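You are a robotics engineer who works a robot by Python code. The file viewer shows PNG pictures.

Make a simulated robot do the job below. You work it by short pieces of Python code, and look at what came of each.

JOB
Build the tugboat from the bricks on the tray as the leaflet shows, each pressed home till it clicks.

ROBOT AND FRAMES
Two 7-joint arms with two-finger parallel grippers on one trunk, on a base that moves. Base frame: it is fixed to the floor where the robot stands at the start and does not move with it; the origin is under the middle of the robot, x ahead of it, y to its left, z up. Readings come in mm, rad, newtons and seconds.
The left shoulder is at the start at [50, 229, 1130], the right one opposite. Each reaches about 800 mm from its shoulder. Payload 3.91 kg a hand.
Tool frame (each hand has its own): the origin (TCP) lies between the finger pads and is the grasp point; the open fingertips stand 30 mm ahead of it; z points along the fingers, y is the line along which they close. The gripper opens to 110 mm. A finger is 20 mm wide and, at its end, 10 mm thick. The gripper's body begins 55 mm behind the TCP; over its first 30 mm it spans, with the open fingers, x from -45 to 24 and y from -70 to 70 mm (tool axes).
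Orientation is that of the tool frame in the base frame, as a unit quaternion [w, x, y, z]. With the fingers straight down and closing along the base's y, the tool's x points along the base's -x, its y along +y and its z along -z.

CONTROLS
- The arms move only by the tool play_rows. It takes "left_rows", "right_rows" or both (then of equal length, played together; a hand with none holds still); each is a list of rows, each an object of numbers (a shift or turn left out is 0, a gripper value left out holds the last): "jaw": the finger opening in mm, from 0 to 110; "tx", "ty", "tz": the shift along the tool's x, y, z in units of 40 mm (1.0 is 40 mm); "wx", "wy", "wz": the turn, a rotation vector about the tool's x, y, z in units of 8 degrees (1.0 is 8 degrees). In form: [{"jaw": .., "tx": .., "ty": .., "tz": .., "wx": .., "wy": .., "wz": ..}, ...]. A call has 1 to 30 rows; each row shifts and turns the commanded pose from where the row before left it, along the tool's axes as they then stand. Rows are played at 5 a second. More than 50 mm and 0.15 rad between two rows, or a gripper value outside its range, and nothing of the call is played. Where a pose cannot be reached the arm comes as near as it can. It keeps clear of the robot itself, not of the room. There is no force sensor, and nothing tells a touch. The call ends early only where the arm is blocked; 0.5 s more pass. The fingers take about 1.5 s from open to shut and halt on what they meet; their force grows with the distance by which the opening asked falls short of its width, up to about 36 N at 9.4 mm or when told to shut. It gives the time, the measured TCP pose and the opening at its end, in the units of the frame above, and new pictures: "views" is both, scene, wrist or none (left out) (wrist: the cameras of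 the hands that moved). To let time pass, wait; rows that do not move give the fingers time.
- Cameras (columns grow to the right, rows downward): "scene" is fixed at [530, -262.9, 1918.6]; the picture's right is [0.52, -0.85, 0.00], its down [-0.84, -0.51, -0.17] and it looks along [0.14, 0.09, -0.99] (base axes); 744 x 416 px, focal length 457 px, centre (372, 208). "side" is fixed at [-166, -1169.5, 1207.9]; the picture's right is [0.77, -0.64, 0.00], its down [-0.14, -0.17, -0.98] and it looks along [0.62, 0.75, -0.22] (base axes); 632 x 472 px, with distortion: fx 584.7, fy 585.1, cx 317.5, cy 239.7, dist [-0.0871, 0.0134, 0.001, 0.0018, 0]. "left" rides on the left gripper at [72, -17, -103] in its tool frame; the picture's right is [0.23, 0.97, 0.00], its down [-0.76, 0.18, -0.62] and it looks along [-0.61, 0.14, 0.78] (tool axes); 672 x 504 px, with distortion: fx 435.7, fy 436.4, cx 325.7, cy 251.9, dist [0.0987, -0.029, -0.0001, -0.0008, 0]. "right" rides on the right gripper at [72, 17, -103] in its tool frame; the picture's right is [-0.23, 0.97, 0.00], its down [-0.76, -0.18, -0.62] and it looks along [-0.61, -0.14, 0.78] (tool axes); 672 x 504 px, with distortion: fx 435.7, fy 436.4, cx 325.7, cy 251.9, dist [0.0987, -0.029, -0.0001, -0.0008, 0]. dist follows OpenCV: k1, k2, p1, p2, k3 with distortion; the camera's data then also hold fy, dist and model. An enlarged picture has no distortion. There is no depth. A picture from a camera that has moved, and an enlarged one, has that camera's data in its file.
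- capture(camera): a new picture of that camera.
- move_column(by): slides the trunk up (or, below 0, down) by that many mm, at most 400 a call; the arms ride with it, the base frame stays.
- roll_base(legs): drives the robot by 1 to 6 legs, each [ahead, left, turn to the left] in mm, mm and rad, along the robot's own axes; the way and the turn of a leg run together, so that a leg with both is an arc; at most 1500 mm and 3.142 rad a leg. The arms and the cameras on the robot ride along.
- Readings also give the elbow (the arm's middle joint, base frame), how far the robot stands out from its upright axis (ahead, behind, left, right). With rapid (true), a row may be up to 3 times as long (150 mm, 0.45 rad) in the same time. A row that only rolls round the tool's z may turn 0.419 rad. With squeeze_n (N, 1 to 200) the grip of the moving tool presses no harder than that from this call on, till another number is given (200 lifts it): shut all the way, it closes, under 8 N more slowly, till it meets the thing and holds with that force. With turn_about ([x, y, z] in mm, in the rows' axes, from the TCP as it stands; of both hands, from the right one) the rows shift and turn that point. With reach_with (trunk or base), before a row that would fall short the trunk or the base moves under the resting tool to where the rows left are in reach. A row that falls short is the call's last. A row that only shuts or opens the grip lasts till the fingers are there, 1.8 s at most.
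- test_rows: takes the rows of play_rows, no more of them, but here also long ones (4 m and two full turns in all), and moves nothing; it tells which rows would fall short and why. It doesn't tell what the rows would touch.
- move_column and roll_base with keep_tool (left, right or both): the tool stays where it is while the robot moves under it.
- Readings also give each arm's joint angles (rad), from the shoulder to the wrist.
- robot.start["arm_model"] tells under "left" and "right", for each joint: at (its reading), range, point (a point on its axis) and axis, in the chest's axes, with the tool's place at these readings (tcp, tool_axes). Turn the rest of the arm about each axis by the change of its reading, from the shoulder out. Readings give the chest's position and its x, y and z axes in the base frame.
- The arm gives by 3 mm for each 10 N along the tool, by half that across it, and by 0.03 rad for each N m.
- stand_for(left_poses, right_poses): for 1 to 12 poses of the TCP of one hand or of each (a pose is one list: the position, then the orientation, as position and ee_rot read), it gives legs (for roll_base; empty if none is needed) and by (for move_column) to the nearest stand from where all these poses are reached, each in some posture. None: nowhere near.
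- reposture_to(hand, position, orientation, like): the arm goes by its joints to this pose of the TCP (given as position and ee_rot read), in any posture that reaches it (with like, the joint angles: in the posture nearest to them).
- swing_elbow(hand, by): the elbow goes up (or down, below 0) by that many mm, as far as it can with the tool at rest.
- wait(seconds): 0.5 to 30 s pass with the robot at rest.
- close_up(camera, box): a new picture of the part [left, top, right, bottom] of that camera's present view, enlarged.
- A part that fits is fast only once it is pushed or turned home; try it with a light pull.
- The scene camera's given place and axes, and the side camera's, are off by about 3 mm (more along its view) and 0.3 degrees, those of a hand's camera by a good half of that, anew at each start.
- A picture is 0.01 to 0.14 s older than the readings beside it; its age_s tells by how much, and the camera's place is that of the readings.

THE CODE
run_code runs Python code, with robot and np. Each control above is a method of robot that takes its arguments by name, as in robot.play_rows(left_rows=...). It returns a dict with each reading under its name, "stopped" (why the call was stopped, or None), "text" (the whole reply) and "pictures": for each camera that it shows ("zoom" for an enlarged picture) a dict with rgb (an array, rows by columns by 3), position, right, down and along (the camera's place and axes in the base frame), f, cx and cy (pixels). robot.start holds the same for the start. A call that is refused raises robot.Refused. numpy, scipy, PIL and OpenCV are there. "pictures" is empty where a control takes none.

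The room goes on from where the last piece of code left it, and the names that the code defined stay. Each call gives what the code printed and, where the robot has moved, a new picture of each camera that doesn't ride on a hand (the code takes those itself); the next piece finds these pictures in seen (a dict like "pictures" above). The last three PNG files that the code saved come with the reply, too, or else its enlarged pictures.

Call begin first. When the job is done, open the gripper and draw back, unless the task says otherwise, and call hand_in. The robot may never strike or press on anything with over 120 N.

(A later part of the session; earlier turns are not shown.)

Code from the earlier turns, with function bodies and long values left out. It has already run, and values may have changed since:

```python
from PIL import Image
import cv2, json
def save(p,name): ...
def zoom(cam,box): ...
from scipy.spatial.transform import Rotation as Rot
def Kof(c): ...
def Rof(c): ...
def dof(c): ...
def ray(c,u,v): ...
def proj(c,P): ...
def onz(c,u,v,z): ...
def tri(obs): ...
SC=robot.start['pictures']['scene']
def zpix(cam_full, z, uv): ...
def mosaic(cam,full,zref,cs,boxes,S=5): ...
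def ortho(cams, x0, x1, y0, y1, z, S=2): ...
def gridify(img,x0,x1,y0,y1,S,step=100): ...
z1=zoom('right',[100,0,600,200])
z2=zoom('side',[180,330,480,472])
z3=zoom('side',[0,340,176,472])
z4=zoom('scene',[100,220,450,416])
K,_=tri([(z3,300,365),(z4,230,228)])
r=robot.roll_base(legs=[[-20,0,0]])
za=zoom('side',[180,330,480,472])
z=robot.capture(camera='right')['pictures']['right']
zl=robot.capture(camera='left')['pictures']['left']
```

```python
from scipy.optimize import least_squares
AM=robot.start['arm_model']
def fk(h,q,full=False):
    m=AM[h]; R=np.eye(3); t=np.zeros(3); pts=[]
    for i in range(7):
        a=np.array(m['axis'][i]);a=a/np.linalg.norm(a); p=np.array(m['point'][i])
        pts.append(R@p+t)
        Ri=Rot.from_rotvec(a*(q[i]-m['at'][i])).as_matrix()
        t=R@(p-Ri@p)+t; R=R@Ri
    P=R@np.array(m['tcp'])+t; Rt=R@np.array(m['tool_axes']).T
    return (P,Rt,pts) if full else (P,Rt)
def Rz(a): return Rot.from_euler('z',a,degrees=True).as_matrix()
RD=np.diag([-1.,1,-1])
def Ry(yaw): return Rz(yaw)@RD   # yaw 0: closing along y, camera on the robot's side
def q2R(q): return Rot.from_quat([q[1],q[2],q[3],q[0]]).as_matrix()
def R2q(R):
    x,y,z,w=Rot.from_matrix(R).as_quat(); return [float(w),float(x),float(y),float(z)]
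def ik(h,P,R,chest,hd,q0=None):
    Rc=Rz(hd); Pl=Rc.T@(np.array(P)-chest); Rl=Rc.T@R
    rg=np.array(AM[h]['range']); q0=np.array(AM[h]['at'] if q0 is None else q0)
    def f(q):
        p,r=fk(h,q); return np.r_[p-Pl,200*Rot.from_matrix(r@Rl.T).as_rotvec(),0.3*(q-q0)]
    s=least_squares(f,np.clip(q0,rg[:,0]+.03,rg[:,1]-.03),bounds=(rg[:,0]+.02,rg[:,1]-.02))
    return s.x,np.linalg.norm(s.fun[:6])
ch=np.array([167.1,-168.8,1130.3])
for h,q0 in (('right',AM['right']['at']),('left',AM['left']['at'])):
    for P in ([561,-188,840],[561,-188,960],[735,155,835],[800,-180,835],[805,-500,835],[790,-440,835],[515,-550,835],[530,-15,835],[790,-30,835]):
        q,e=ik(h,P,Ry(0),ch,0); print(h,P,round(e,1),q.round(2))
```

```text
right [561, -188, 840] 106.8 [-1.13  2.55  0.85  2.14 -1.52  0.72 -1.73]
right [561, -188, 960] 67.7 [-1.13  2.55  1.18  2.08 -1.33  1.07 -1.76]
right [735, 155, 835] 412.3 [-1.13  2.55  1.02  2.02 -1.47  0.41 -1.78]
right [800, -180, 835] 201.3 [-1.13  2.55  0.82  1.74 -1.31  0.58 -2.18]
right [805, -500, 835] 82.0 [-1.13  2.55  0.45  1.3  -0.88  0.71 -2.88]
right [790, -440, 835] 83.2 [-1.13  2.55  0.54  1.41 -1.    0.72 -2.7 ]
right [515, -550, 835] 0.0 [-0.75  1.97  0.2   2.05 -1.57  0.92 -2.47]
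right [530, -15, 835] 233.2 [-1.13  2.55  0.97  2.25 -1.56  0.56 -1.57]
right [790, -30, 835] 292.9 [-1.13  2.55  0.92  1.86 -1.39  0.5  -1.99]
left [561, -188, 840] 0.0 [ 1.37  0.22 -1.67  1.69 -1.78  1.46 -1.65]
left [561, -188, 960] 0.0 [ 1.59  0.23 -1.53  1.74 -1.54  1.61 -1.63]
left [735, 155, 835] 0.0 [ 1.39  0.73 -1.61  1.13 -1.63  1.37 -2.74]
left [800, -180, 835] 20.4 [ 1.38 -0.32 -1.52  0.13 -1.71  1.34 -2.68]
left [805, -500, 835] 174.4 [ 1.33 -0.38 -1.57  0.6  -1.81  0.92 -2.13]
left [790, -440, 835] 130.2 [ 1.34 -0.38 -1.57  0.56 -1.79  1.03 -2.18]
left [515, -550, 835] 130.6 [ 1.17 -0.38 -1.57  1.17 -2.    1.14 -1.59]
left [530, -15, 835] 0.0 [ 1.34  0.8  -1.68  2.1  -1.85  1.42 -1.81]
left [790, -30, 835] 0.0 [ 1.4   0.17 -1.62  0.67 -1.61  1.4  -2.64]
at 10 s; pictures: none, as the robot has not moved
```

```python
k0=zoom('scene',[220,250,420,416]); s0=zoom('side',[20,340,260,472])
r=robot.move_column(by=60); print(r['text'])
k1=zoom('scene',[220,250,420,416]); s1=zoom('side',[20,340,260,472])
Image.fromarray(np.hstack([k0['rgb'],k1['rgb']])).save('a.png')
Image.fromarray(np.hstack([s0['rgb'],s1['rgb']])).save('b.png')
```

```text
t: 11.6
left_position: [616.7, -72.3, 1143.8]
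left_ee_rot: [-0.001, -0.001, 1.0, 0.0]
left_width: 109.8
left_joint angles: [1.78, 0.492, -1.393, 1.642, -1.36, 1.829, -1.946]
left_elbow: [492.2, 188.1, 1254.3]
right_position: [555.1, -450.9, 1166.2]
right_ee_rot: [-0.001, -0.001, 1.0, 0.0]
right_width: 110.0
right_joint angles: [-0.354, 2.307, 0.567, 1.929, -0.894, 1.424, -2.494]
right_elbow: [309.7, -621.9, 1388.7]
trunk travel left (down, up): [-410.0, 93.0]
robot x, y, heading: [171.4, -171.6, -0.0]
stands out: [495.0, 295.0, 422.0, 526.0]
chest position: [167.9, -170.1, 1190.8]
chest axes: [[1.0, 0.0014, -0.0003], [-0.0014, 1.0, 0.0001], [0.0003, -0.0001, 1.0]]
at 12 s; pictures: scene, side, a.png, b.png
```

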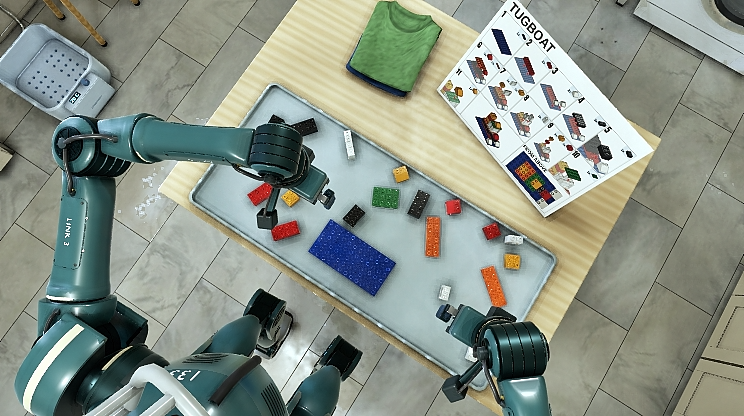

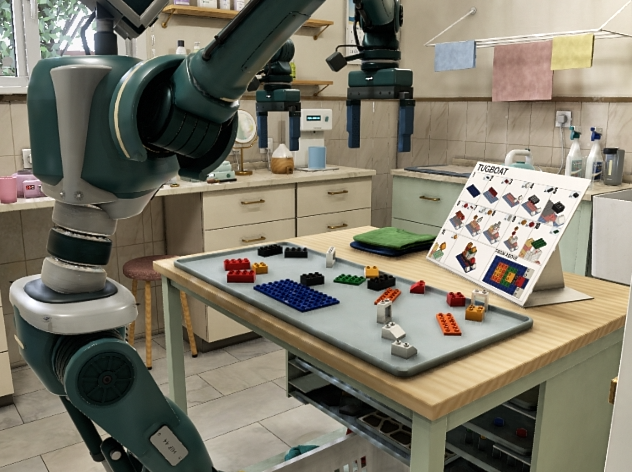

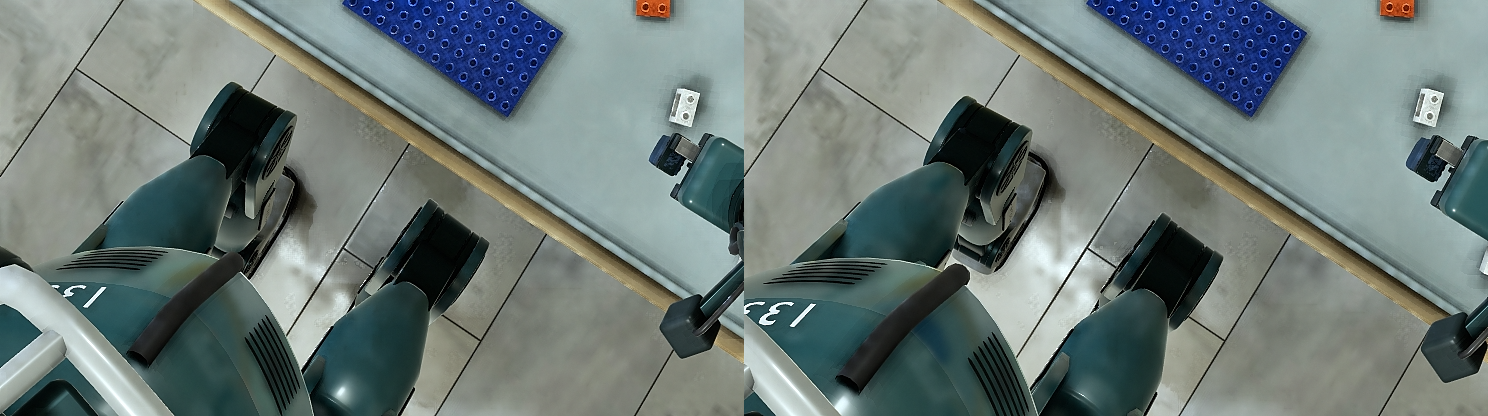

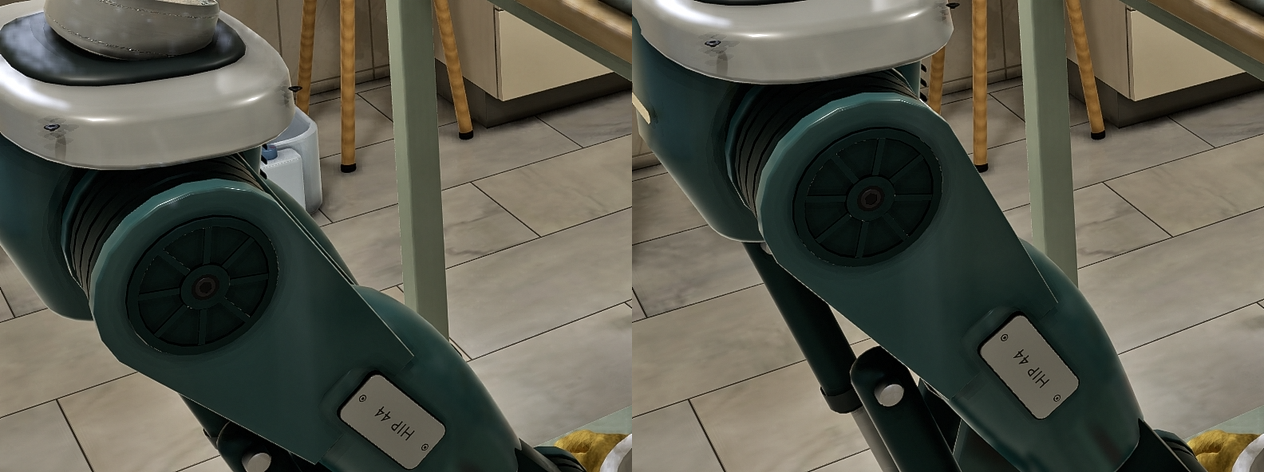

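```python
PC={ # x,y,axis angle (long axis, or direction the slope faces)
'redA':(532,-15,-37.6),'redB':(581,87,-22),'yel1':(607,19,-16),'blk1':(733,157,1.5),'blk2':(776,90,-40),'win4':(795,-36,41),
'yslope':(799,-183,-131),'green':(729,-181,-65),'blk3':(759,-258,4),'blk23':(651,-139,-11),'or1':(706,-329,28),'rslope':(795,-335,130),
'red22':(791,-445,-35),'winA':(796,-497,-65),'yel2':(754,-523,25),'or2':(677,-513,45),'winB':(604,-418,14),'ws1':(557,-485,-78),'ws2':(518,-550,10)}
qL=np.array([1.37,0.22,-1.67,1.69,-1.78,1.46,-0.3])
def evalstand(bx,by,hd,cz):
    out=[]
    for n,(x,y,a) in list(PC.items())+[('plL',(561,-110,0)),('plR',(561,-270,0))]:
        q,e=ik('left',[x,y,838],Ry(110),np.array([bx,by,cz]),hd,qL)
        out.append((n,round(e),round(q[1],2),round(q[3],2)))
    return out
for st in [(150,-400,-25,1170),(140,-400,-35,1170),(150,-300,-20,1170),(150,-480,-25,1170)]:
    o=evalstand(*st); print(st,[x for x in o if x[1]>0 or x[3]<0.5 or x[3]>2.3 or x[2]<-0.3],o[-2:])
```

```text
(150, -400, -25, 1170) [] [('plL', 0, np.float64(1.76), np.float64(2.17)), ('plR', 0, np.float64(1.28), np.float64(2.21))]
(140, -400, -35, 1170) [] [('plL', 0, np.float64(2.01), np.float64(2.19)), ('plR', 0, np.float64(1.54), np.float64(2.29))]
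(150, -300, -20, 1170) [('red22', 18, np.float64(-0.17), np.float64(0.13)), ('winA', 43, np.float64(-0.23), np.float64(0.13)), ('yel2', 31, np.float64(-0.3), np.float64(0.13))] [('plL', 0, np.float64(1.34), np.float64(2.17)), ('plR', 0, np.float64(0.81), np.float64(2.01))]
(150, -480, -25, 1170) [('blk1', 26, np.float64(1.23), np.float64(0.13)), ('blk2', 16, np.float64(1.12), np.float64(0.13))] [('plL', 0, np.float64(1.92), np.float64(2.03)), ('plR', 0, np.float64(1.54), np.float64(2.23))]
at 12 s; pictures: none, as the robot has not moved
```

```python
print([onz(SC,700,370,h).round() for h in (0,900)])
r=robot.roll_base(legs=[[-42,-160,0],[0,0,-0.436]]); print(r['text'])
```

```text
[array([  926., -1564.,     0.]), array([ 740., -954.,  900.])]
t: 15.1
left_position: [574.6, -431.4, 1145.8]
left_ee_rot: [-0.001, 0.213, 0.977, 0.0]
left_width: 109.8
left_joint angles: [1.782, 0.49, -1.393, 1.641, -1.358, 1.831, -1.946]
left_elbow: [569.7, -140.1, 1252.7]
right_position: [360.4, -750.6, 1167.7]
right_ee_rot: [0.0, 0.213, 0.977, 0.0]
right_width: 110.0
right_joint angles: [-0.353, 2.309, 0.567, 1.929, -0.894, 1.426, -2.494]
right_elbow: [64.6, -800.3, 1387.7]
trunk travel left (down, up): [-411.0, 92.0]
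robot x, y, heading: [124.3, -331.2, -0.427]
stands out: [495.0, 295.0, 422.0, 526.0]
chest position: [125.9, -330.1, 1190.7]
chest axes: [[0.9091, -0.4167, 0.0], [0.4167, 0.9091, -0.0005], [0.0002, 0.0004, 1.0]]
at 15 s; pictures: scene, side
```

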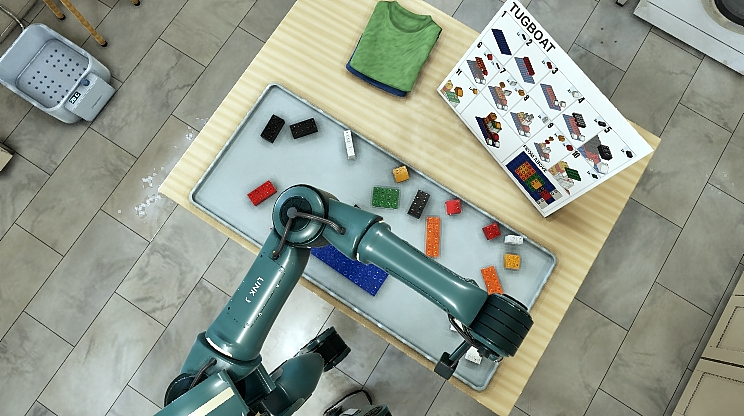

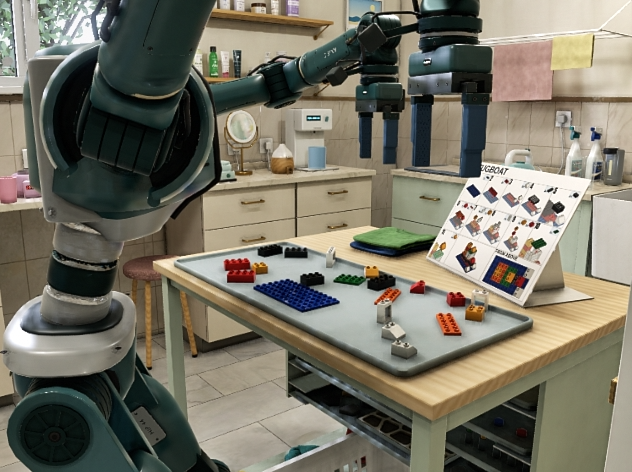

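```python
from scipy.spatial.transform import Slerp
LAST=r
CMD={h:(np.array(r[h+'_position'],float),q2R(r[h+'_ee_rot'])) for h in ('left','right')}
def meas(h='left',r=None):
    r=r or LAST
    return np.array(r[h+'_position'],float),q2R(r[h+'_ee_rot'])
def yawof(R): return float(np.degrees(np.arctan2(-R[1,0],-R[0,0])))
def tiltof(R): return np.degrees(R[:2,2])
def mkrows(P0,R0,P,R,step=35,ang=0.13,turn=None):
    # turn: total yaw change in degrees about base z (to choose the way round)
    P=np.array(P,float)
    if turn is None:
        rv=Rot.from_matrix(R@R0.T).as_rotvec(); Rf=lambda s:Rot.from_rotvec(rv*s).as_matrix()@R0; tot=np.linalg.norm(rv)
    else:
        rv=Rot.from_matrix(R@(Rz(turn)@R0).T).as_rotvec(); Rf=lambda s:Rot.from_rotvec(rv*s).as_matrix()@Rz(turn*s)@R0; tot=np.linalg.norm(rv)+abs(np.radians(turn))
    n=max(1,int(np.ceil(np.linalg.norm(P-P0)/step)),int(np.ceil(tot/ang)))
    rows=[];Pp,Rp=P0,R0
    for k in range(1,n+1):
        s=k/n; Pn=P0+(P-P0)*s; Rn=Rf(s)
        t=Rp.T@(Pn-Pp)/40; w=np.degrees(Rot.from_matrix(Rp.T@Rn).as_rotvec())/8
        rows.append(dict(tx=float(t[0]),ty=float(t[1]),tz=float(t[2]),wx=float(w[0]),wy=float(w[1]),wz=float(w[2]))); Pp,Rp=Pn,Rn
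    return rows
def play(h,rows,**kw):
    global LAST
    for i in range(0,len(rows),30):
        r=robot.play_rows(**{h+'_rows':rows[i:i+30]},**kw); LAST=r
        if r['stopped'] or 'short' in r['text']:
            print('!!',r['text']); CMD[h]=meas(h); return False
    return True
def move(P=None,R=None,h='left',jaw=None,step=35,ang=0.13,turn=None,hold=0,**kw):
    P0,R0=CMD[h]; P=P0 if P is None else np.array(P,float); R=R0 if R is None else R
    rows=mkrows(P0,R0,P,R,step,ang,turn)+[dict(tx=0.0) for _ in range(hold)]
    if jaw is not None: rows[0]['jaw']=float(jaw)
    ok=play(h,rows,**kw)
    if ok: CMD[h]=(P,R)
    return ok
def st(h='left'):
    P,R=meas(h); print(h,'t',LAST['t'],'pos',P,'cmd-meas',(CMD[h][0]-P).round(2),'yaw %.2f'%yawof(R),'tilt',tiltof(R).round(2),'w',LAST[h+'_width'],'q',LAST[h+'_joint angles'],'elbow',LAST[h+'_elbow'],'chest',LAST['chest position'])
def cap(h='left'): return robot.capture(camera=h)['pictures'][h]
print(robot.test_rows(left_rows=mkrows(*CMD['left'],[561,-230,920],Ry(90)))['text'])
```

```text
every row is in reach
at 15 s; pictures: scene, side
```

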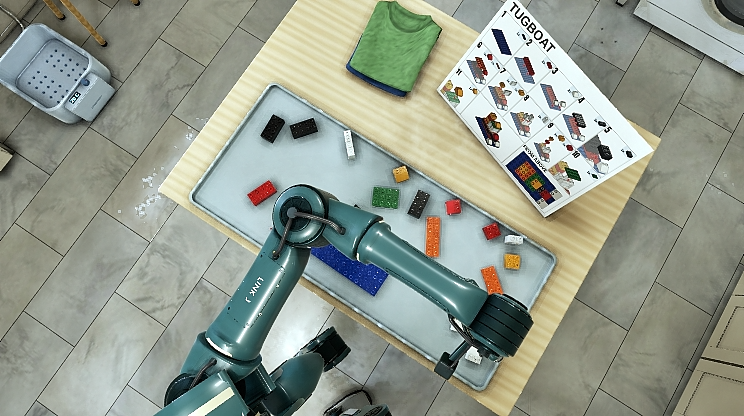

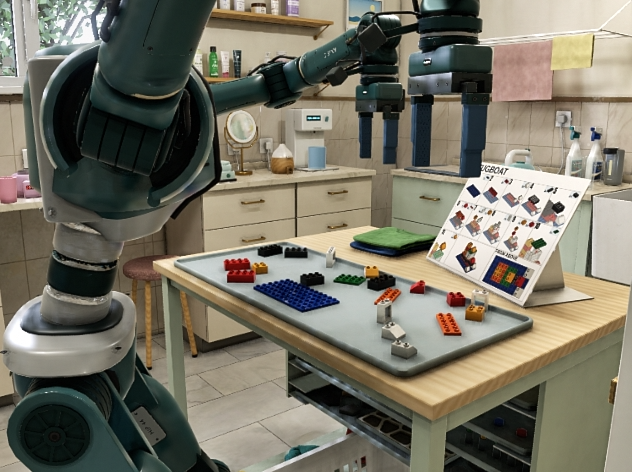

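```python
move([561,-230,920],Ry(90),hold=2); st()
c=cap(); print({a:b for a,b in c.items() if a!='rgb'}); save(c,'a.png')
z=zoom('left',[150,50,486,302]); print({a:b for a,b in z.items() if a!='rgb'}); save(z,'b.png')
```

```text
left t 18.7 pos [ 562.2 -229.1  919.4] cmd-meas [-1.2 -0.9  0.6] yaw 89.92 tilt [ 0.16 -0.16] w 109.8 q [1.445, 1.204, -1.724, 2.18, -1.768, 1.372, -0.145] elbow [499.1, 58.8, 1171.8] chest [125.9, -331.5, 1190.6]
{'position': array([ 580. , -300.7, 1022.7]), 'right': array([-9.741e-01, -2.261e-01, -7.000e-04]), 'down': array([-0.1779,  0.7646,  0.6195]), 'along': array([-0.1397,  0.6035, -0.785 ]), 'f': 435.7, 'cx': 325.7, 'cy': 251.9, 'fy': 436.4, 'dist': array([ 0.0987, -0.029 , -0.0001, -0.0008,  0.    ]), 'model': 'radial', 'age_s': 0.047}
{'position': array([ 580. , -300.7, 1022.7]), 'right': array([-9.741e-01, -2.261e-01, -7.000e-04]), 'down': array([-0.1779,  0.7646,  0.6195]), 'along': array([-0.1397,  0.6035, -0.785 ]), 'f': 884.3, 'cx': 350.6, 'cy': 402.7, 'age_s': 0.047}
at 19 s; pictures: scene, side, a.png, b.png
```

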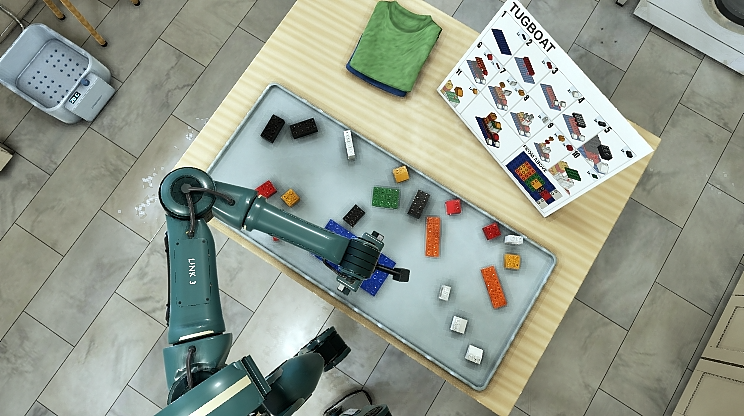

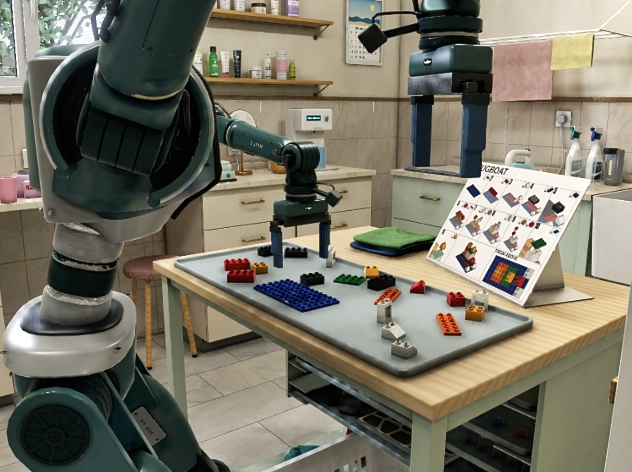

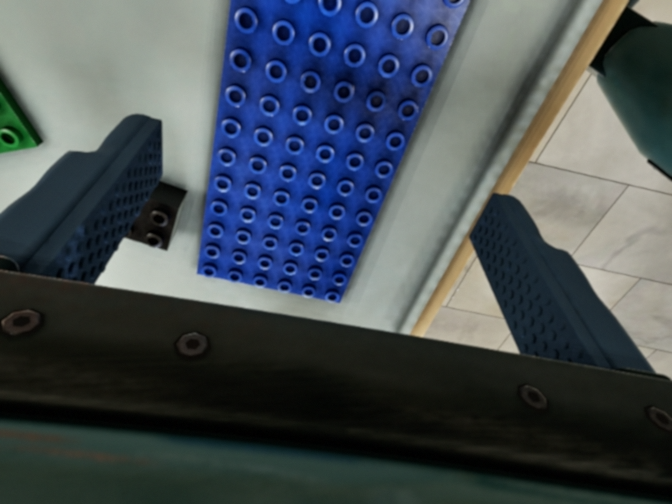

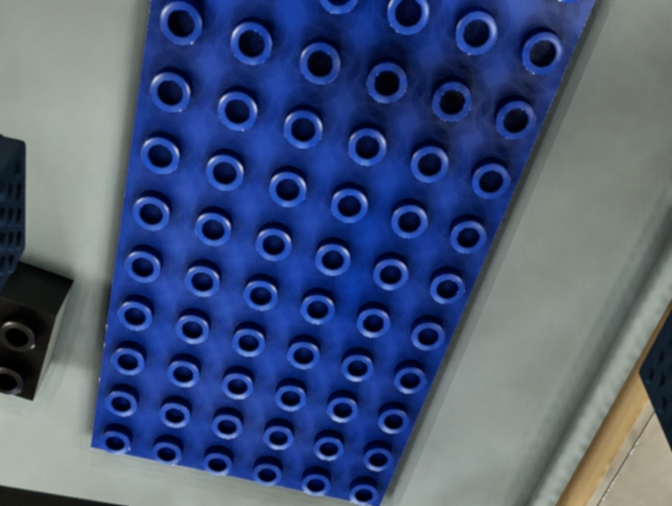

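```python
z6=zoom('left',[260,20,372,104]); save(z6,'a.png')
O=ortho([z],500,620,-290,-80,815,5); Image.fromarray(O).save('b.png')
s=zoom('side',[245,250,350,329]); save(s,'c.png')
```

```text
at 19 s; pictures: a.png, b.png, c.png
```

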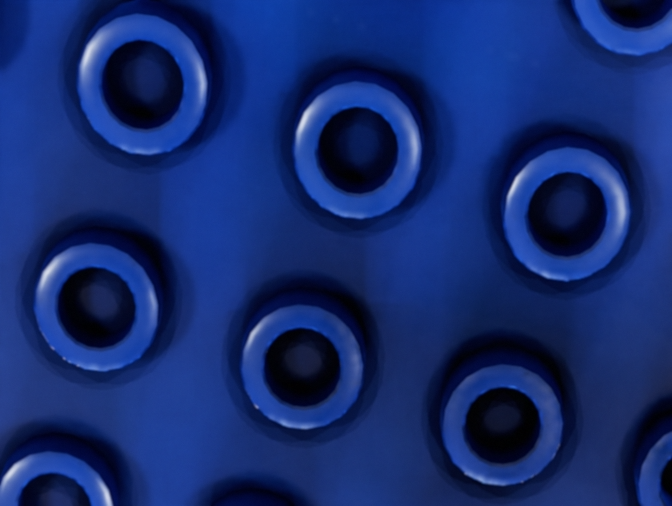

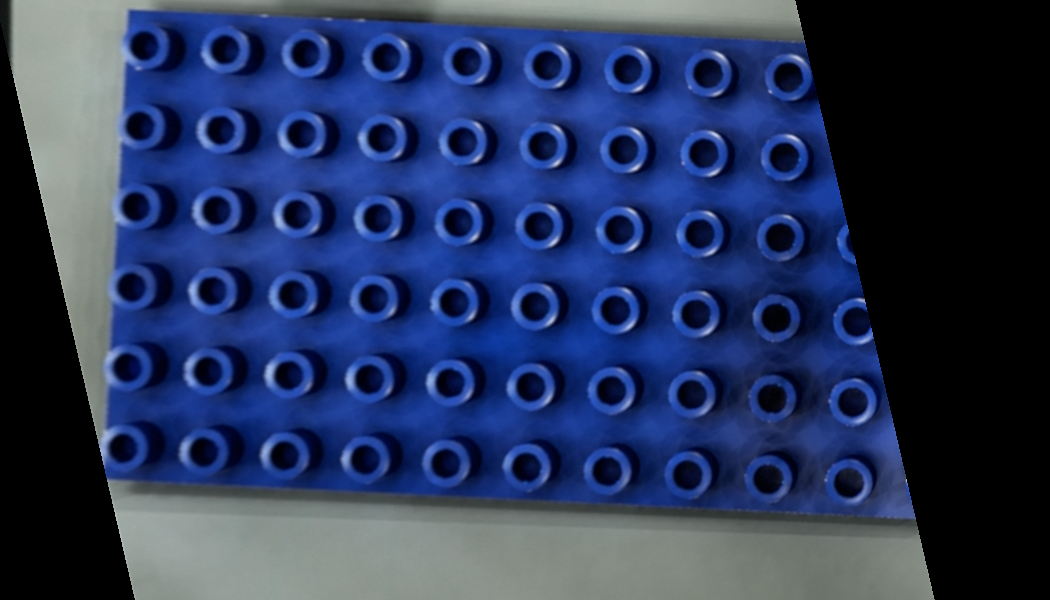

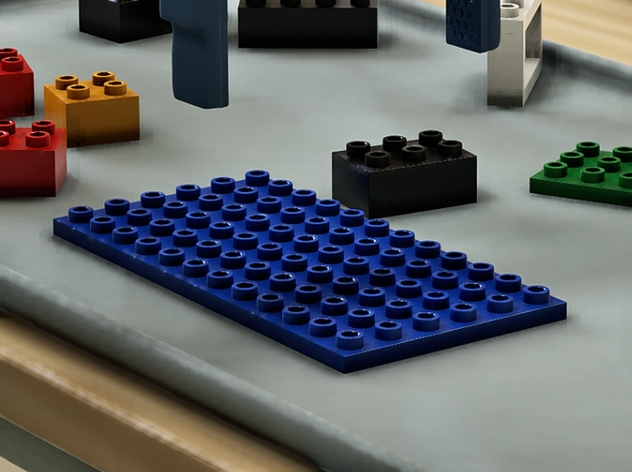

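```python
from scipy import ndimage as ndi
DCAL={'left':np.zeros(6),'right':np.zeros(6)}
def corr(c,h='left'):
    d=DCAL[h]; R=Rof(c); Rn=(R.T@Rot.from_rotvec(d[3:]).as_matrix()).T
    o=dict(c); o['raw']=(np.array(c['position'],float),R); o['position']=np.array(c['position'])+R.T@d[:3]; o['right'],o['down'],o['along']=Rn
    return o
def hz(box,h='left'):
    z=corr(zoom(h,box),h); z['cx']-=0.5; z['cy']-=0.5; return z
def hcap(h='left'):
    return corr(cap(h),h)
def shots(c,pts,h='left',zf=2.5,margin=14):
    uv=proj(c,pts); ok=(uv[:,0]>-5)&(uv[:,0]<677)&(uv[:,1]>-5)&(uv[:,1]<380); uv=uv[ok]
    lo=np.clip(uv.min(0)-margin,0,[672,504]); hi=np.clip(uv.max(0)+margin,0,[672,504])
    w,hh=672/zf,504/zf; out=[]
    nx=1 if hi[0]-lo[0]<=w else int(np.ceil((hi[0]-lo[0]-2*margin)/(w-2*margin))); ny=1 if hi[1]-lo[1]<=hh else int(np.ceil((hi[1]-lo[1]-2*margin)/(hh-2*margin)))
    xs=[(lo[0]+hi[0]-w)/2] if nx==1 else np.linspace(lo[0],hi[0]-w,nx); ys=[(lo[1]+hi[1]-hh)/2] if ny==1 else np.linspace(lo[1],hi[1]-hh,ny)
    for x in xs:
        for y in ys:
            x=np.clip(x,0,672-w); y=np.clip(y,0,504-hh)
            if ((uv[:,0]>x)&(uv[:,0]<x+w)&(uv[:,1]>y)&(uv[:,1]<y+hh)).any(): out.append(hz([x,y,x+w,y+hh],h))
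    return out
def gray(c):
    if 'g' not in c: c['g']=np.log(c['rgb'].astype(np.float32).sum(2)/3+12)
    return c['g']
RIN=2.85; SS=10
def patch(c,C,ex,ey,half,img=None,S=SS):
    a=np.arange(-int(half*S),int(half*S)+1)/S
    P=C[None,None]+a[None,:,None]*ex+a[:,None,None]*ey
    uv=proj(c,P.reshape(-1,3)).reshape(len(a),len(a),2).astype(np.float32)
    return cv2.remap(gray(c) if img is None else img,uv[...,0],uv[...,1],cv2.INTER_LINEAR,borderMode=cv2.BORDER_REPLICATE)
_a=np.arange(-40,41)/SS; _X,_Y=np.meshgrid(_a,_a); _R=np.hypot(_X,_Y)+1e-9
def bestcam(cams,C):
    best=None
    for c in cams:
        uv=proj(c,C)[0]; h,w=c['rgb'].shape[:2]; rad=c['f']*3.6/np.linalg.norm(C-c['position'])
        m=min(uv[0],w-uv[0],uv[1],h-uv[1])-rad
        if m>0:
            sc=c['f']+min(m,60)
            if best is None or sc>best[0]: best=(sc,c)
    return None if best is None else best[1]
def findstud(c,C,ex,ey,search=2.5):
    p=patch(c,C,ex,ey,4+search); ps=ndi.gaussian_filter(p,1.3)
    gy,gx=np.gradient(ps); m=np.hypot(gx,gy); n=m+np.percentile(m,70)+1e-4
    W=np.exp(-(_R-RIN)**2/(2*0.2**2)); W/=W.sum()
    sc=cv2.matchTemplate((gx/n).astype(np.float32),(W*_X/_R).astype(np.float32),cv2.TM_CCORR)+cv2.matchTemplate((gy/n).astype(np.float32),(W*_Y/_R).astype(np.float32),cv2.TM_CCORR)
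    iy,ix=np.unravel_index(sc.argmax(),sc.shape); q=sc.max(); cx,cy=ix+40.,iy+40.
    th=np.linspace(0,2*np.pi,48,endpoint=False); rr=np.arange(-6,6.01,.5)+RIN*SS
    lin=np.exp(ndi.gaussian_filter(p,1.0))
    v=ndi.map_coordinates(lin,[cy+np.outer(np.sin(th),rr),cx+np.outer(np.cos(th),rr)],order=1,mode='nearest')
    g=np.gradient(v,axis=1); k=np.clip(g.argmax(1),1,len(rr)-2); i=np.arange(48)
    den=g[i,k-1]-2*g[i,k]+g[i,k+1]; off=np.where(den<-1e-9,0.5*(g[i,k-1]-g[i,k+1])/np.minimum(den,-1e-9),0)
    re=rr[k]+0.5*np.clip(off,-1,1); A=np.c_[np.cos(th),np.sin(th),np.ones(48)]; w=np.ones(48); w0=np.clip(g[i,k]/(np.median(g[i,k])+1e-6),0.05,1)
    for _ in range(6):
        s=np.linalg.lstsq(A*(w*w0)[:,None],re*w*w0,rcond=None)[0]; res=re-A@s; w=1/np.sqrt(1+(res/0.6)**2)
    o=(len(p)-1)/2
    Cn=C+ex*(cx+s[0]-o)/SS+ey*(cy+s[1]-o)/SS
    return Cn,float(q),s[2]/SS,float(np.mean(np.abs(res)<1.2))
def detect(cams,Pw,R=np.eye(3),search=2.5,qmin=0.3,imin=0.6):
    out=[]
    for k,C in enumerate(Pw):
        c=bestcam(cams,C)
        if c is None: continue
        Cn,q,rad,inl=findstud(c,C,R[:,0],R[:,1],search)
        if q>qmin and inl>=imin and abs(rad-RIN)<0.35:
            d=Cn-c['position']; out.append(dict(k=k,o=np.array(c['position']),d=d/np.linalg.norm(d),q=q,rad=rad,inl=inl,P=Cn))
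    return out
def fitpose(obs,Pm,t0,R0,sig_t=(1e3,1e3,1e3),sig_r=(1e3,1e3,1e3),s=0.08):
    # Pm model points; priors on shift (base axes, mm) and turn (base axes, degrees)
    k=[o['k'] for o in obs]; O=np.array([o['o'] for o in obs]); D=np.array([o['d'] for o in obs])
    def res(x):
        R=Rot.from_rotvec(np.radians(x[3:])).as_matrix()@R0; return np.cross(Pm[k]@R.T+t0+x[:3]-O,D)
    w=np.ones(len(k)); x=np.zeros(6)
    for it in range(5):
        x=least_squares(lambda x:np.r_[(res(x)*w[:,None]).ravel()/s,x[:3]/np.array(sig_t),x[3:]/np.array(sig_r)],x).x
        e=np.linalg.norm(res(x),axis=1); w=1/np.sqrt(1+(e/max(0.12,np.median(e)*1.5))**4)
    return t0+x[:3],Rot.from_rotvec(np.radians(x[3:])).as_matrix()@R0,e
def grid(ni,nj,z=0.): return np.array([[(i-(ni-1)/2)*16,(j-(nj-1)/2)*16,z] for i in range(ni) for j in range(nj)])
PLM=grid(12,6)
O_=np.array([500,0]); 
PLt=np.array([(620-48/5+620-450/5)/2-3.5,-187.0,815.]); PLR=Rz(-92.6)
c=hcap(); cams=shots(c,PLM@PLR.T+PLt); print(len(cams))
obs=detect(cams,PLM@PLR.T+PLt,PLR,search=6); print(len(obs),np.round([[o['q'],o['rad'],o['inl']] for o in obs[::6]],2))
t,R,e=fitpose(obs,PLM,PLt,PLR); print(t,Rot.from_matrix(R).as_euler('ZYX',degrees=True),np.median(e),e.max())
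```

```text
2
0 []
Traceback (most recent call last):
  File "code18", line 84, in <module>
    t,R,e=fitpose(obs,PLM,PLt,PLR); print(t,Rot.from_matrix(R).as_euler('ZYX',degrees=True),np.median(e),e.max())
          ~~~~~~~^^^^^^^^^^^^^^^^^
  File "code18", line 75, in fitpose
    x=least_squares(lambda x:np.r_[(res(x)*w[:,None]).ravel()/s,x[:3]/np.array(sig_t),x[3:]/np.array(sig_r)],x).x
      ~~~~~~~~~~~~~^^^^^^^^^^^^^^^^^^^^^^^^^^^^^^^^^^^^^^^^^^^^^^^^^^^^^^^^^^^^^^^^^^^^^^^^^^^^^^^^^^^^^^^^^^^^
  File "code18", line 75, in <lambda>
    x=least_squares(lambda x:np.r_[(res(x)*w[:,None]).ravel()/s,x[:3]/np.array(sig_t),x[3:]/np.array(sig_r)],x).x
                                    ~~~^^^
  File "code18", line 72, in res
    R=Rot.from_rotvec(np.radians(x[3:])).as_matrix()@R0; return np.cross(Pm[k]@R.T+t0+x[:3]-O,D)
                                                                         ~~~~~~~~~~~~~~~~~~^~
ValueError: operands could not be broadcast together with shapes (0,3) (0,)
at 19 s; pictures: 070_zoom.png, 071_zoom.png
```

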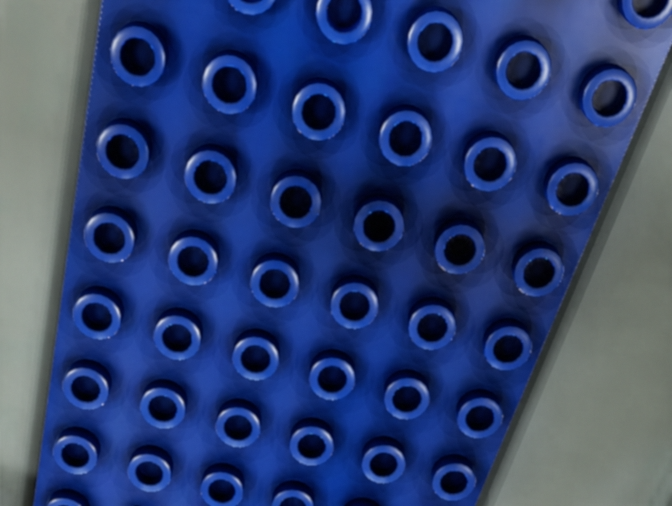

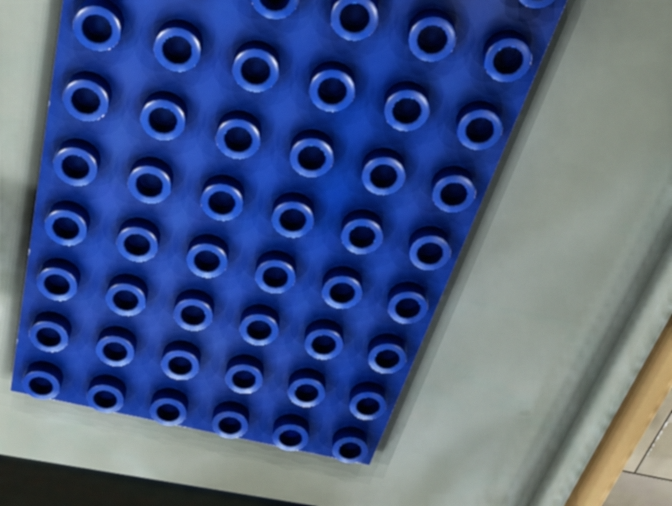

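```python
def quiet(): Image.new('RGB',(8,8)).save('q.png')
PLt=np.array([566.1,-194.9,815.]); PLR=Rz(-92.67)
obs=detect(cams,PLM@PLR.T+PLt,PLR,search=3); print(len(obs),np.round([[o['q'],o['rad'],o['inl']] for o in obs[::6]],2))
t,R,e=fitpose(obs,PLM,PLt,PLR); print(t,Rot.from_matrix(R).as_euler('ZYX',degrees=True),np.median(e),e.max())
obs=detect(cams,PLM@R.T+t,R,search=1.5)
t,R,e=fitpose(obs,PLM,t,R); print(len(obs),t,Rot.from_matrix(R).as_euler('ZYX',degrees=True),np.median(e),e.max())
quiet()
```

```text
64 [[0.77 2.94 0.94]
 [0.78 2.95 0.92]
 [0.79 2.97 0.96]
 [0.8  2.96 1.  ]
 [0.8  2.96 1.  ]
 [0.81 2.94 1.  ]
 [0.81 2.97 1.  ]
 [0.8  2.97 1.  ]
 [0.78 2.98 1.  ]
 [0.74 3.02 1.  ]
 [0.66 3.05 0.96]]
[ 566.2957485  -196.00968994  816.33999882] [-92.7506146    0.20894615  -0.33913151] 0.02122325182982983 0.07644634811464643
63 [ 566.29664202 -196.00871404  816.34006984] [-92.74875915   0.20668543  -0.34495656] 0.020113700249072726 0.07449286436559774
at 19 s; pictures: q.png
```

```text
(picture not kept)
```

```python
RIN=2.95
PLt,PLR=t.copy(),Rz(-92.75)
def seeplate(t0,R0,h='left',mask=None,c=None,search=4,zf=2.2):
    c=c or hcap(h); idx=np.arange(72) if mask is None else np.where(mask)[0]; Pm=PLM[idx]
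    cams=shots(c,Pm@R0.T+t0,h,zf)
    obs=detect(cams,Pm@R0.T+t0,R0,search=search,qmin=0.5,imin=0.75)
    t,R,e=fitpose(obs,Pm,t0,R0,(20,20,20),(3,3,5))
    obs=detect(cams,Pm@R.T+t,R,search=1.0,qmin=0.5,imin=0.75)
    t,R,e=fitpose(obs,Pm,t,R,(20,20,20),(3,3,5))
    return dict(t=t,R=R,e=e,n=len(obs),c=c,cams=cams,obs=obs,idx=idx)
def eul(R): return Rot.from_matrix(R).as_euler('ZYX',degrees=True).round(2)
CAL=[]
def calview(P,R,turn=None):
    move(P,R,hold=2,turn=turn); m=seeplate(PLt,PLR); CAL.append(dict(raw=m['c']['raw'],t=m['t'],R=m['R'],cmd=CMD['left'],meas=meas(),q=LAST['left_joint angles']))
    print(np.round(P),round(yawof(R)),'cmd-meas',(CMD['left'][0]-meas()[0]).round(1),np.degrees(Rot.from_matrix(CMD['left'][1]@meas()[1].T).as_rotvec()).round(2),'| n',m['n'],m['t'].round(2),eul(m['R']),np.median(m['e']).round(3))
def tl(ax,a): return Rot.from_euler(ax,a,degrees=True).as_matrix()
calview([566,-230,920],Ry(90))
calview([566,-230,885],Ry(90))
calview([566,-200,885],Ry(90))
calview([545,-200,900],Ry(45))
calview([545,-195,900],Ry(0))
calview([560,-170,900],Ry(-40))
calview([560,-200,910],Ry(20)@tl('y',18))
calview([566,-220,910],Ry(90)@tl('y',-18))
calview([566,-200,910],Ry(90)@tl('x',18))
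calview([566,-200,910],Ry(90)@tl('x',-18))
calview([580,-210,900],Ry(135))
calview([585,-195,900],Ry(180))
calview([575,-170,900],Ry(225))
calview([566,-210,900],Ry(90))
quiet()
```

```text
[ 566 -230  920] 90 cmd-meas [-0.8  0.7 -1.2] [0.24 0.24 0.32] | n 64 [ 563.8  -195.28  816.56] [-92.68   0.35  -0.43] 0.02
[ 566 -230  885] 90 cmd-meas [ 0.6  0.2 -0.8] [0.08 0.08 0.32] | n 58 [ 565.02 -196.77  816.6 ] [-92.76   0.24  -0.23] 0.031
[ 566 -200  885] 90 cmd-meas [0.5 0.6 0.6] [0.24 0.08 0.32] | n 55 [ 564.94 -195.77  816.69] [-92.73   0.24  -0.29] 0.025
[ 545 -200  900] 45 cmd-meas [-0.5  0.5  1.9] [0.32 0.13 0.23] | n 59 [ 567.84 -195.02  816.53] [-92.7    0.39  -0.14] 0.022
[ 545 -195  900] 0 cmd-meas [-1.5 -0.5  1.5] [-0.11  0.    0.11] | n 53 [ 568.91 -195.46  815.03] [-92.78   0.31   0.24] 0.037
[ 560 -170  900] -40 cmd-meas [-0.8  0.6  2.1] [0.19 0.18 0.24] | n 56 [ 569.65 -196.34  816.66] [-9.289e+01  2.000e-02  4.600e-01] 0.027
[ 560 -200  910] 20 cmd-meas [-0.6 -0.1  1.1] [-0.11 -0.01  0.19] | n 64 [ 567.93 -193.55  815.51] [-92.89   0.31   0.25] 0.024
[ 566 -220  910] 90 cmd-meas [-0.8  0.   1.4] [-0.07  0.48  0.08] | n 50 [ 564.87 -196.42  817.09] [-92.62   0.35  -0.37] 0.016
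[ 566 -200  910] 90 cmd-meas [0.4 0.3 0.7] [0.29 0.23 0.21] | n 57 [ 564.32 -195.71  816.11] [-92.71   0.32  -0.45] 0.021
[ 566 -200  910] 90 cmd-meas [0.5 0.7 0.7] [0.21 0.27 0.29] | n 49 [ 564.61 -194.72  817.15] [-92.89   0.3   -0.35] 0.026
[ 580 -210  900] 135 cmd-meas [0.7 0.5 1. ] [ 0.13  0.32 -0.18] | n 60 [ 563.58 -197.37  816.01] [-9.282e+01  6.000e-02 -3.900e-01] 0.026
[ 585 -195  900] 180 cmd-meas [-1.1 -0.3  1.8] [-0.11  0.34  0.11] | n 54 [ 564.41 -199.25  816.63] [-92.88  -0.21  -0.25] 0.027
[ 575 -170  900] -135 cmd-meas [-0.8  0.5  1.5] [-0.09  0.21 -0.03] | n 64 [ 567.33 -200.99  815.16] [-92.8   -0.47   0.1 ] 0.017
[ 566 -210  900] 90 cmd-meas [-0.1  2.3  1.1] [0.08 0.41 0.32] | n 58 [ 566.2  -196.54  816.49] [-92.75   0.31  -0.3 ] 0.028
at 45 s; pictures: scene, side, q.png
```

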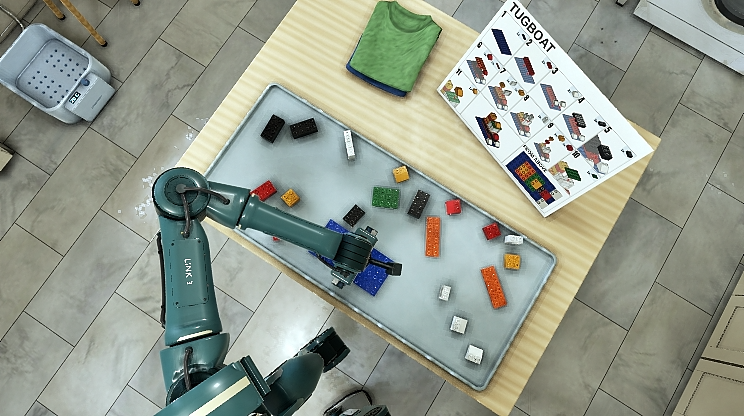

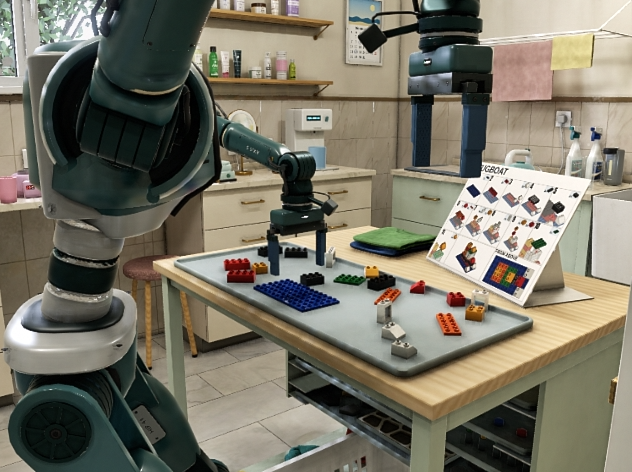

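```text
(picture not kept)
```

```python
def T(P,R):
    M=np.eye(4);M[:3,:3]=R;M[:3,3]=P;return M
def T6(d): return T(d[:3],Rot.from_rotvec(d[3:]).as_matrix())
inv=np.linalg.inv
Tc=[T(c['raw'][0],c['raw'][1].T) for c in CAL]; Tcp=[inv(a)@T(c['t'],c['R']) for a,c in zip(Tc,CAL)]
Xs=[inv(T(*c['meas']))@a for a,c in zip(Tc,CAL)]
print('cam in tool',np.mean([x[:3,3] for x in Xs],0),np.std([x[:3,3] for x in Xs],0))
XN=T(np.mean([x[:3,3] for x in Xs],0),Rot.from_matrix([x[:3,:3] for x in Xs]).mean().as_matrix()); print(XN.round(4))
def resid(x):
    D=T6(x[:6]); Pl=T(x[6:9],Rz(x[9])); out=[]
    for a,b in zip(Tc,Tcp):
        tcp_v=Pl@inv(b)@inv(D)@inv(XN); tcp_m=a@inv(XN)
        out.append(np.r_[(tcp_v[:3,3]-tcp_m[:3,3])/0.5,np.degrees(Rot.from_matrix(tcp_v[:3,:3]@tcp_m[:3,:3].T).as_rotvec())/0.08])
    return np.concatenate(out)
s=least_squares(resid,np.r_[np.zeros(6),PLt,-92.75]); x=s.x
print(x[:3].round(2),np.degrees(x[3:6]).round(3),x[6:].round(2)); print('sd',np.sqrt(np.diag(inv(s.jac.T@s.jac))).round(3))
rs=resid(x).reshape(-1,6)*[.5,.5,.5,.08,.08,.08]; print(rs.std(0).round(3))
DCAL['left']=x[:6].copy(); PLt=x[6:9].copy(); PLR=Rz(x[9])
for c,b in zip(CAL,Tcp):
    v=T(PLt,PLR)@inv(b)@inv(T6(x[:6]))@inv(XN)
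    print('true-cmd',(v[:3,3]-c['cmd'][0]).round(2),np.degrees(Rot.from_matrix(v[:3,:3]@c['cmd'][1].T).as_rotvec()).round(2))
XC=XN@T6(x[:6])
```

```text
cam in tool [  71.94274252  -16.86640466 -102.99981949] [0.90602565 0.80594731 0.82207138]
[[ 2.271000e-01 -7.614000e-01 -6.073000e-01  7.194270e+01]
 [ 9.739000e-01  1.771000e-01  1.421000e-01 -1.686640e+01]
 [-7.000000e-04 -6.237000e-01  7.817000e-01 -1.029998e+02]
 [ 0.000000e+00  0.000000e+00  0.000000e+00  1.000000e+00]]
[-1.25 -1.16 -0.47] [ 0.365 -0.083 -0.27 ] [ 567.02 -197.55  815.4   -92.62]
sd [0.263 0.514 0.649 0.    0.001 0.002 0.159 0.158 0.81  0.126]
[0.621 0.638 0.578 0.057 0.07  0.058]
true-cmd [0.26 0.7  0.41] [-0.17 -0.2  -0.32]
true-cmd [-0.91 -0.22  0.35] [-0.13 -0.16 -0.28]
true-cmd [-0.95 -0.52  0.47] [-0.2  -0.19 -0.29]
true-cmd [-0.46  0.   -1.4 ] [-0.23 -0.17 -0.31]
true-cmd [ 0.32  0.13 -1.39] [ 0.23 -0.09 -0.2 ]
true-cmd [-0.16 -0.16 -2.06] [-0.12 -0.22 -0.18]
true-cmd [ 0.29  0.26 -1.36] [ 0.02 -0.07 -0.21]
true-cmd [ 0.85 -0.42 -1.34] [-0.04 -0.53 -0.05]
true-cmd [-0.55 -0.08 -1.17] [-0.3  -0.35 -0.26]
true-cmd [ 0.32 -0.54 -1.3 ] [-0.26 -0.09 -0.28]
true-cmd [ 0.45 -0.03 -1.23] [-0.11 -0.43  0.18]
true-cmd [ 0.25 -0.06 -1.08] [ 0.13 -0.35 -0.08]
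true-cmd [ 0.47  0.06 -1.29] [ 0.05 -0.2  -0.02]
true-cmd [-0.11 -1.31 -1.46] [-0.15 -0.33 -0.22]
at 45 s; pictures: none, as the robot has not moved
```

```python
def tcpof(c): return T(c['position'],Rof(c).T)@inv(XC)
def draw(c,segs,col=(0,255,0),img=None,th=1):
    img=c['rgb'].copy() if img is None else img
    for a,b in segs:
        uv=proj(c,np.linspace(a,b,6)); cv2.polylines(img,[np.round(uv*16).astype(np.int32)],False,col,th,cv2.LINE_AA,4)
    return img
def boxsegs(M,lo,hi):
    import itertools
    V={s:(M@np.array([[lo,hi][s[0]][0],[lo,hi][s[1]][1],[lo,hi][s[2]][2],1.]))[:3] for s in itertools.product((0,1),repeat=3)}
    return [(V[a],V[b]) for a in V for b in V if a<b and sum(x!=y for x,y in zip(a,b))==1]
move(jaw=32,hold=6); st()
c=hcap(); M=tcpof(c); w=LAST['left_width']
z=hz([200,100,450,288])
im=draw(z,boxsegs(M,(-10,w/2,10),(10,w/2+10,30))+boxsegs(M,(-10,-w/2-10,10),(10,-w/2,30)))
Image.fromarray(np.hstack([z['rgb'],im])).save('a.png')
s=zoom('side',[250,210,355,289]); save(s,'b.png')
```

```text
left t 47.2 pos [ 566.  -212.3  898.9] cmd-meas [0.  2.3 1.1] yaw 89.68 tilt [ 0.4  -0.08] w 31.4 q [1.449, 1.239, -1.82, 2.154, -1.817, 1.288, -0.187] elbow [494.3, 66.8, 1174.7] chest [125.9, -331.3, 1195.0]
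at 47 s; pictures: scene, side, a.png, b.png
```

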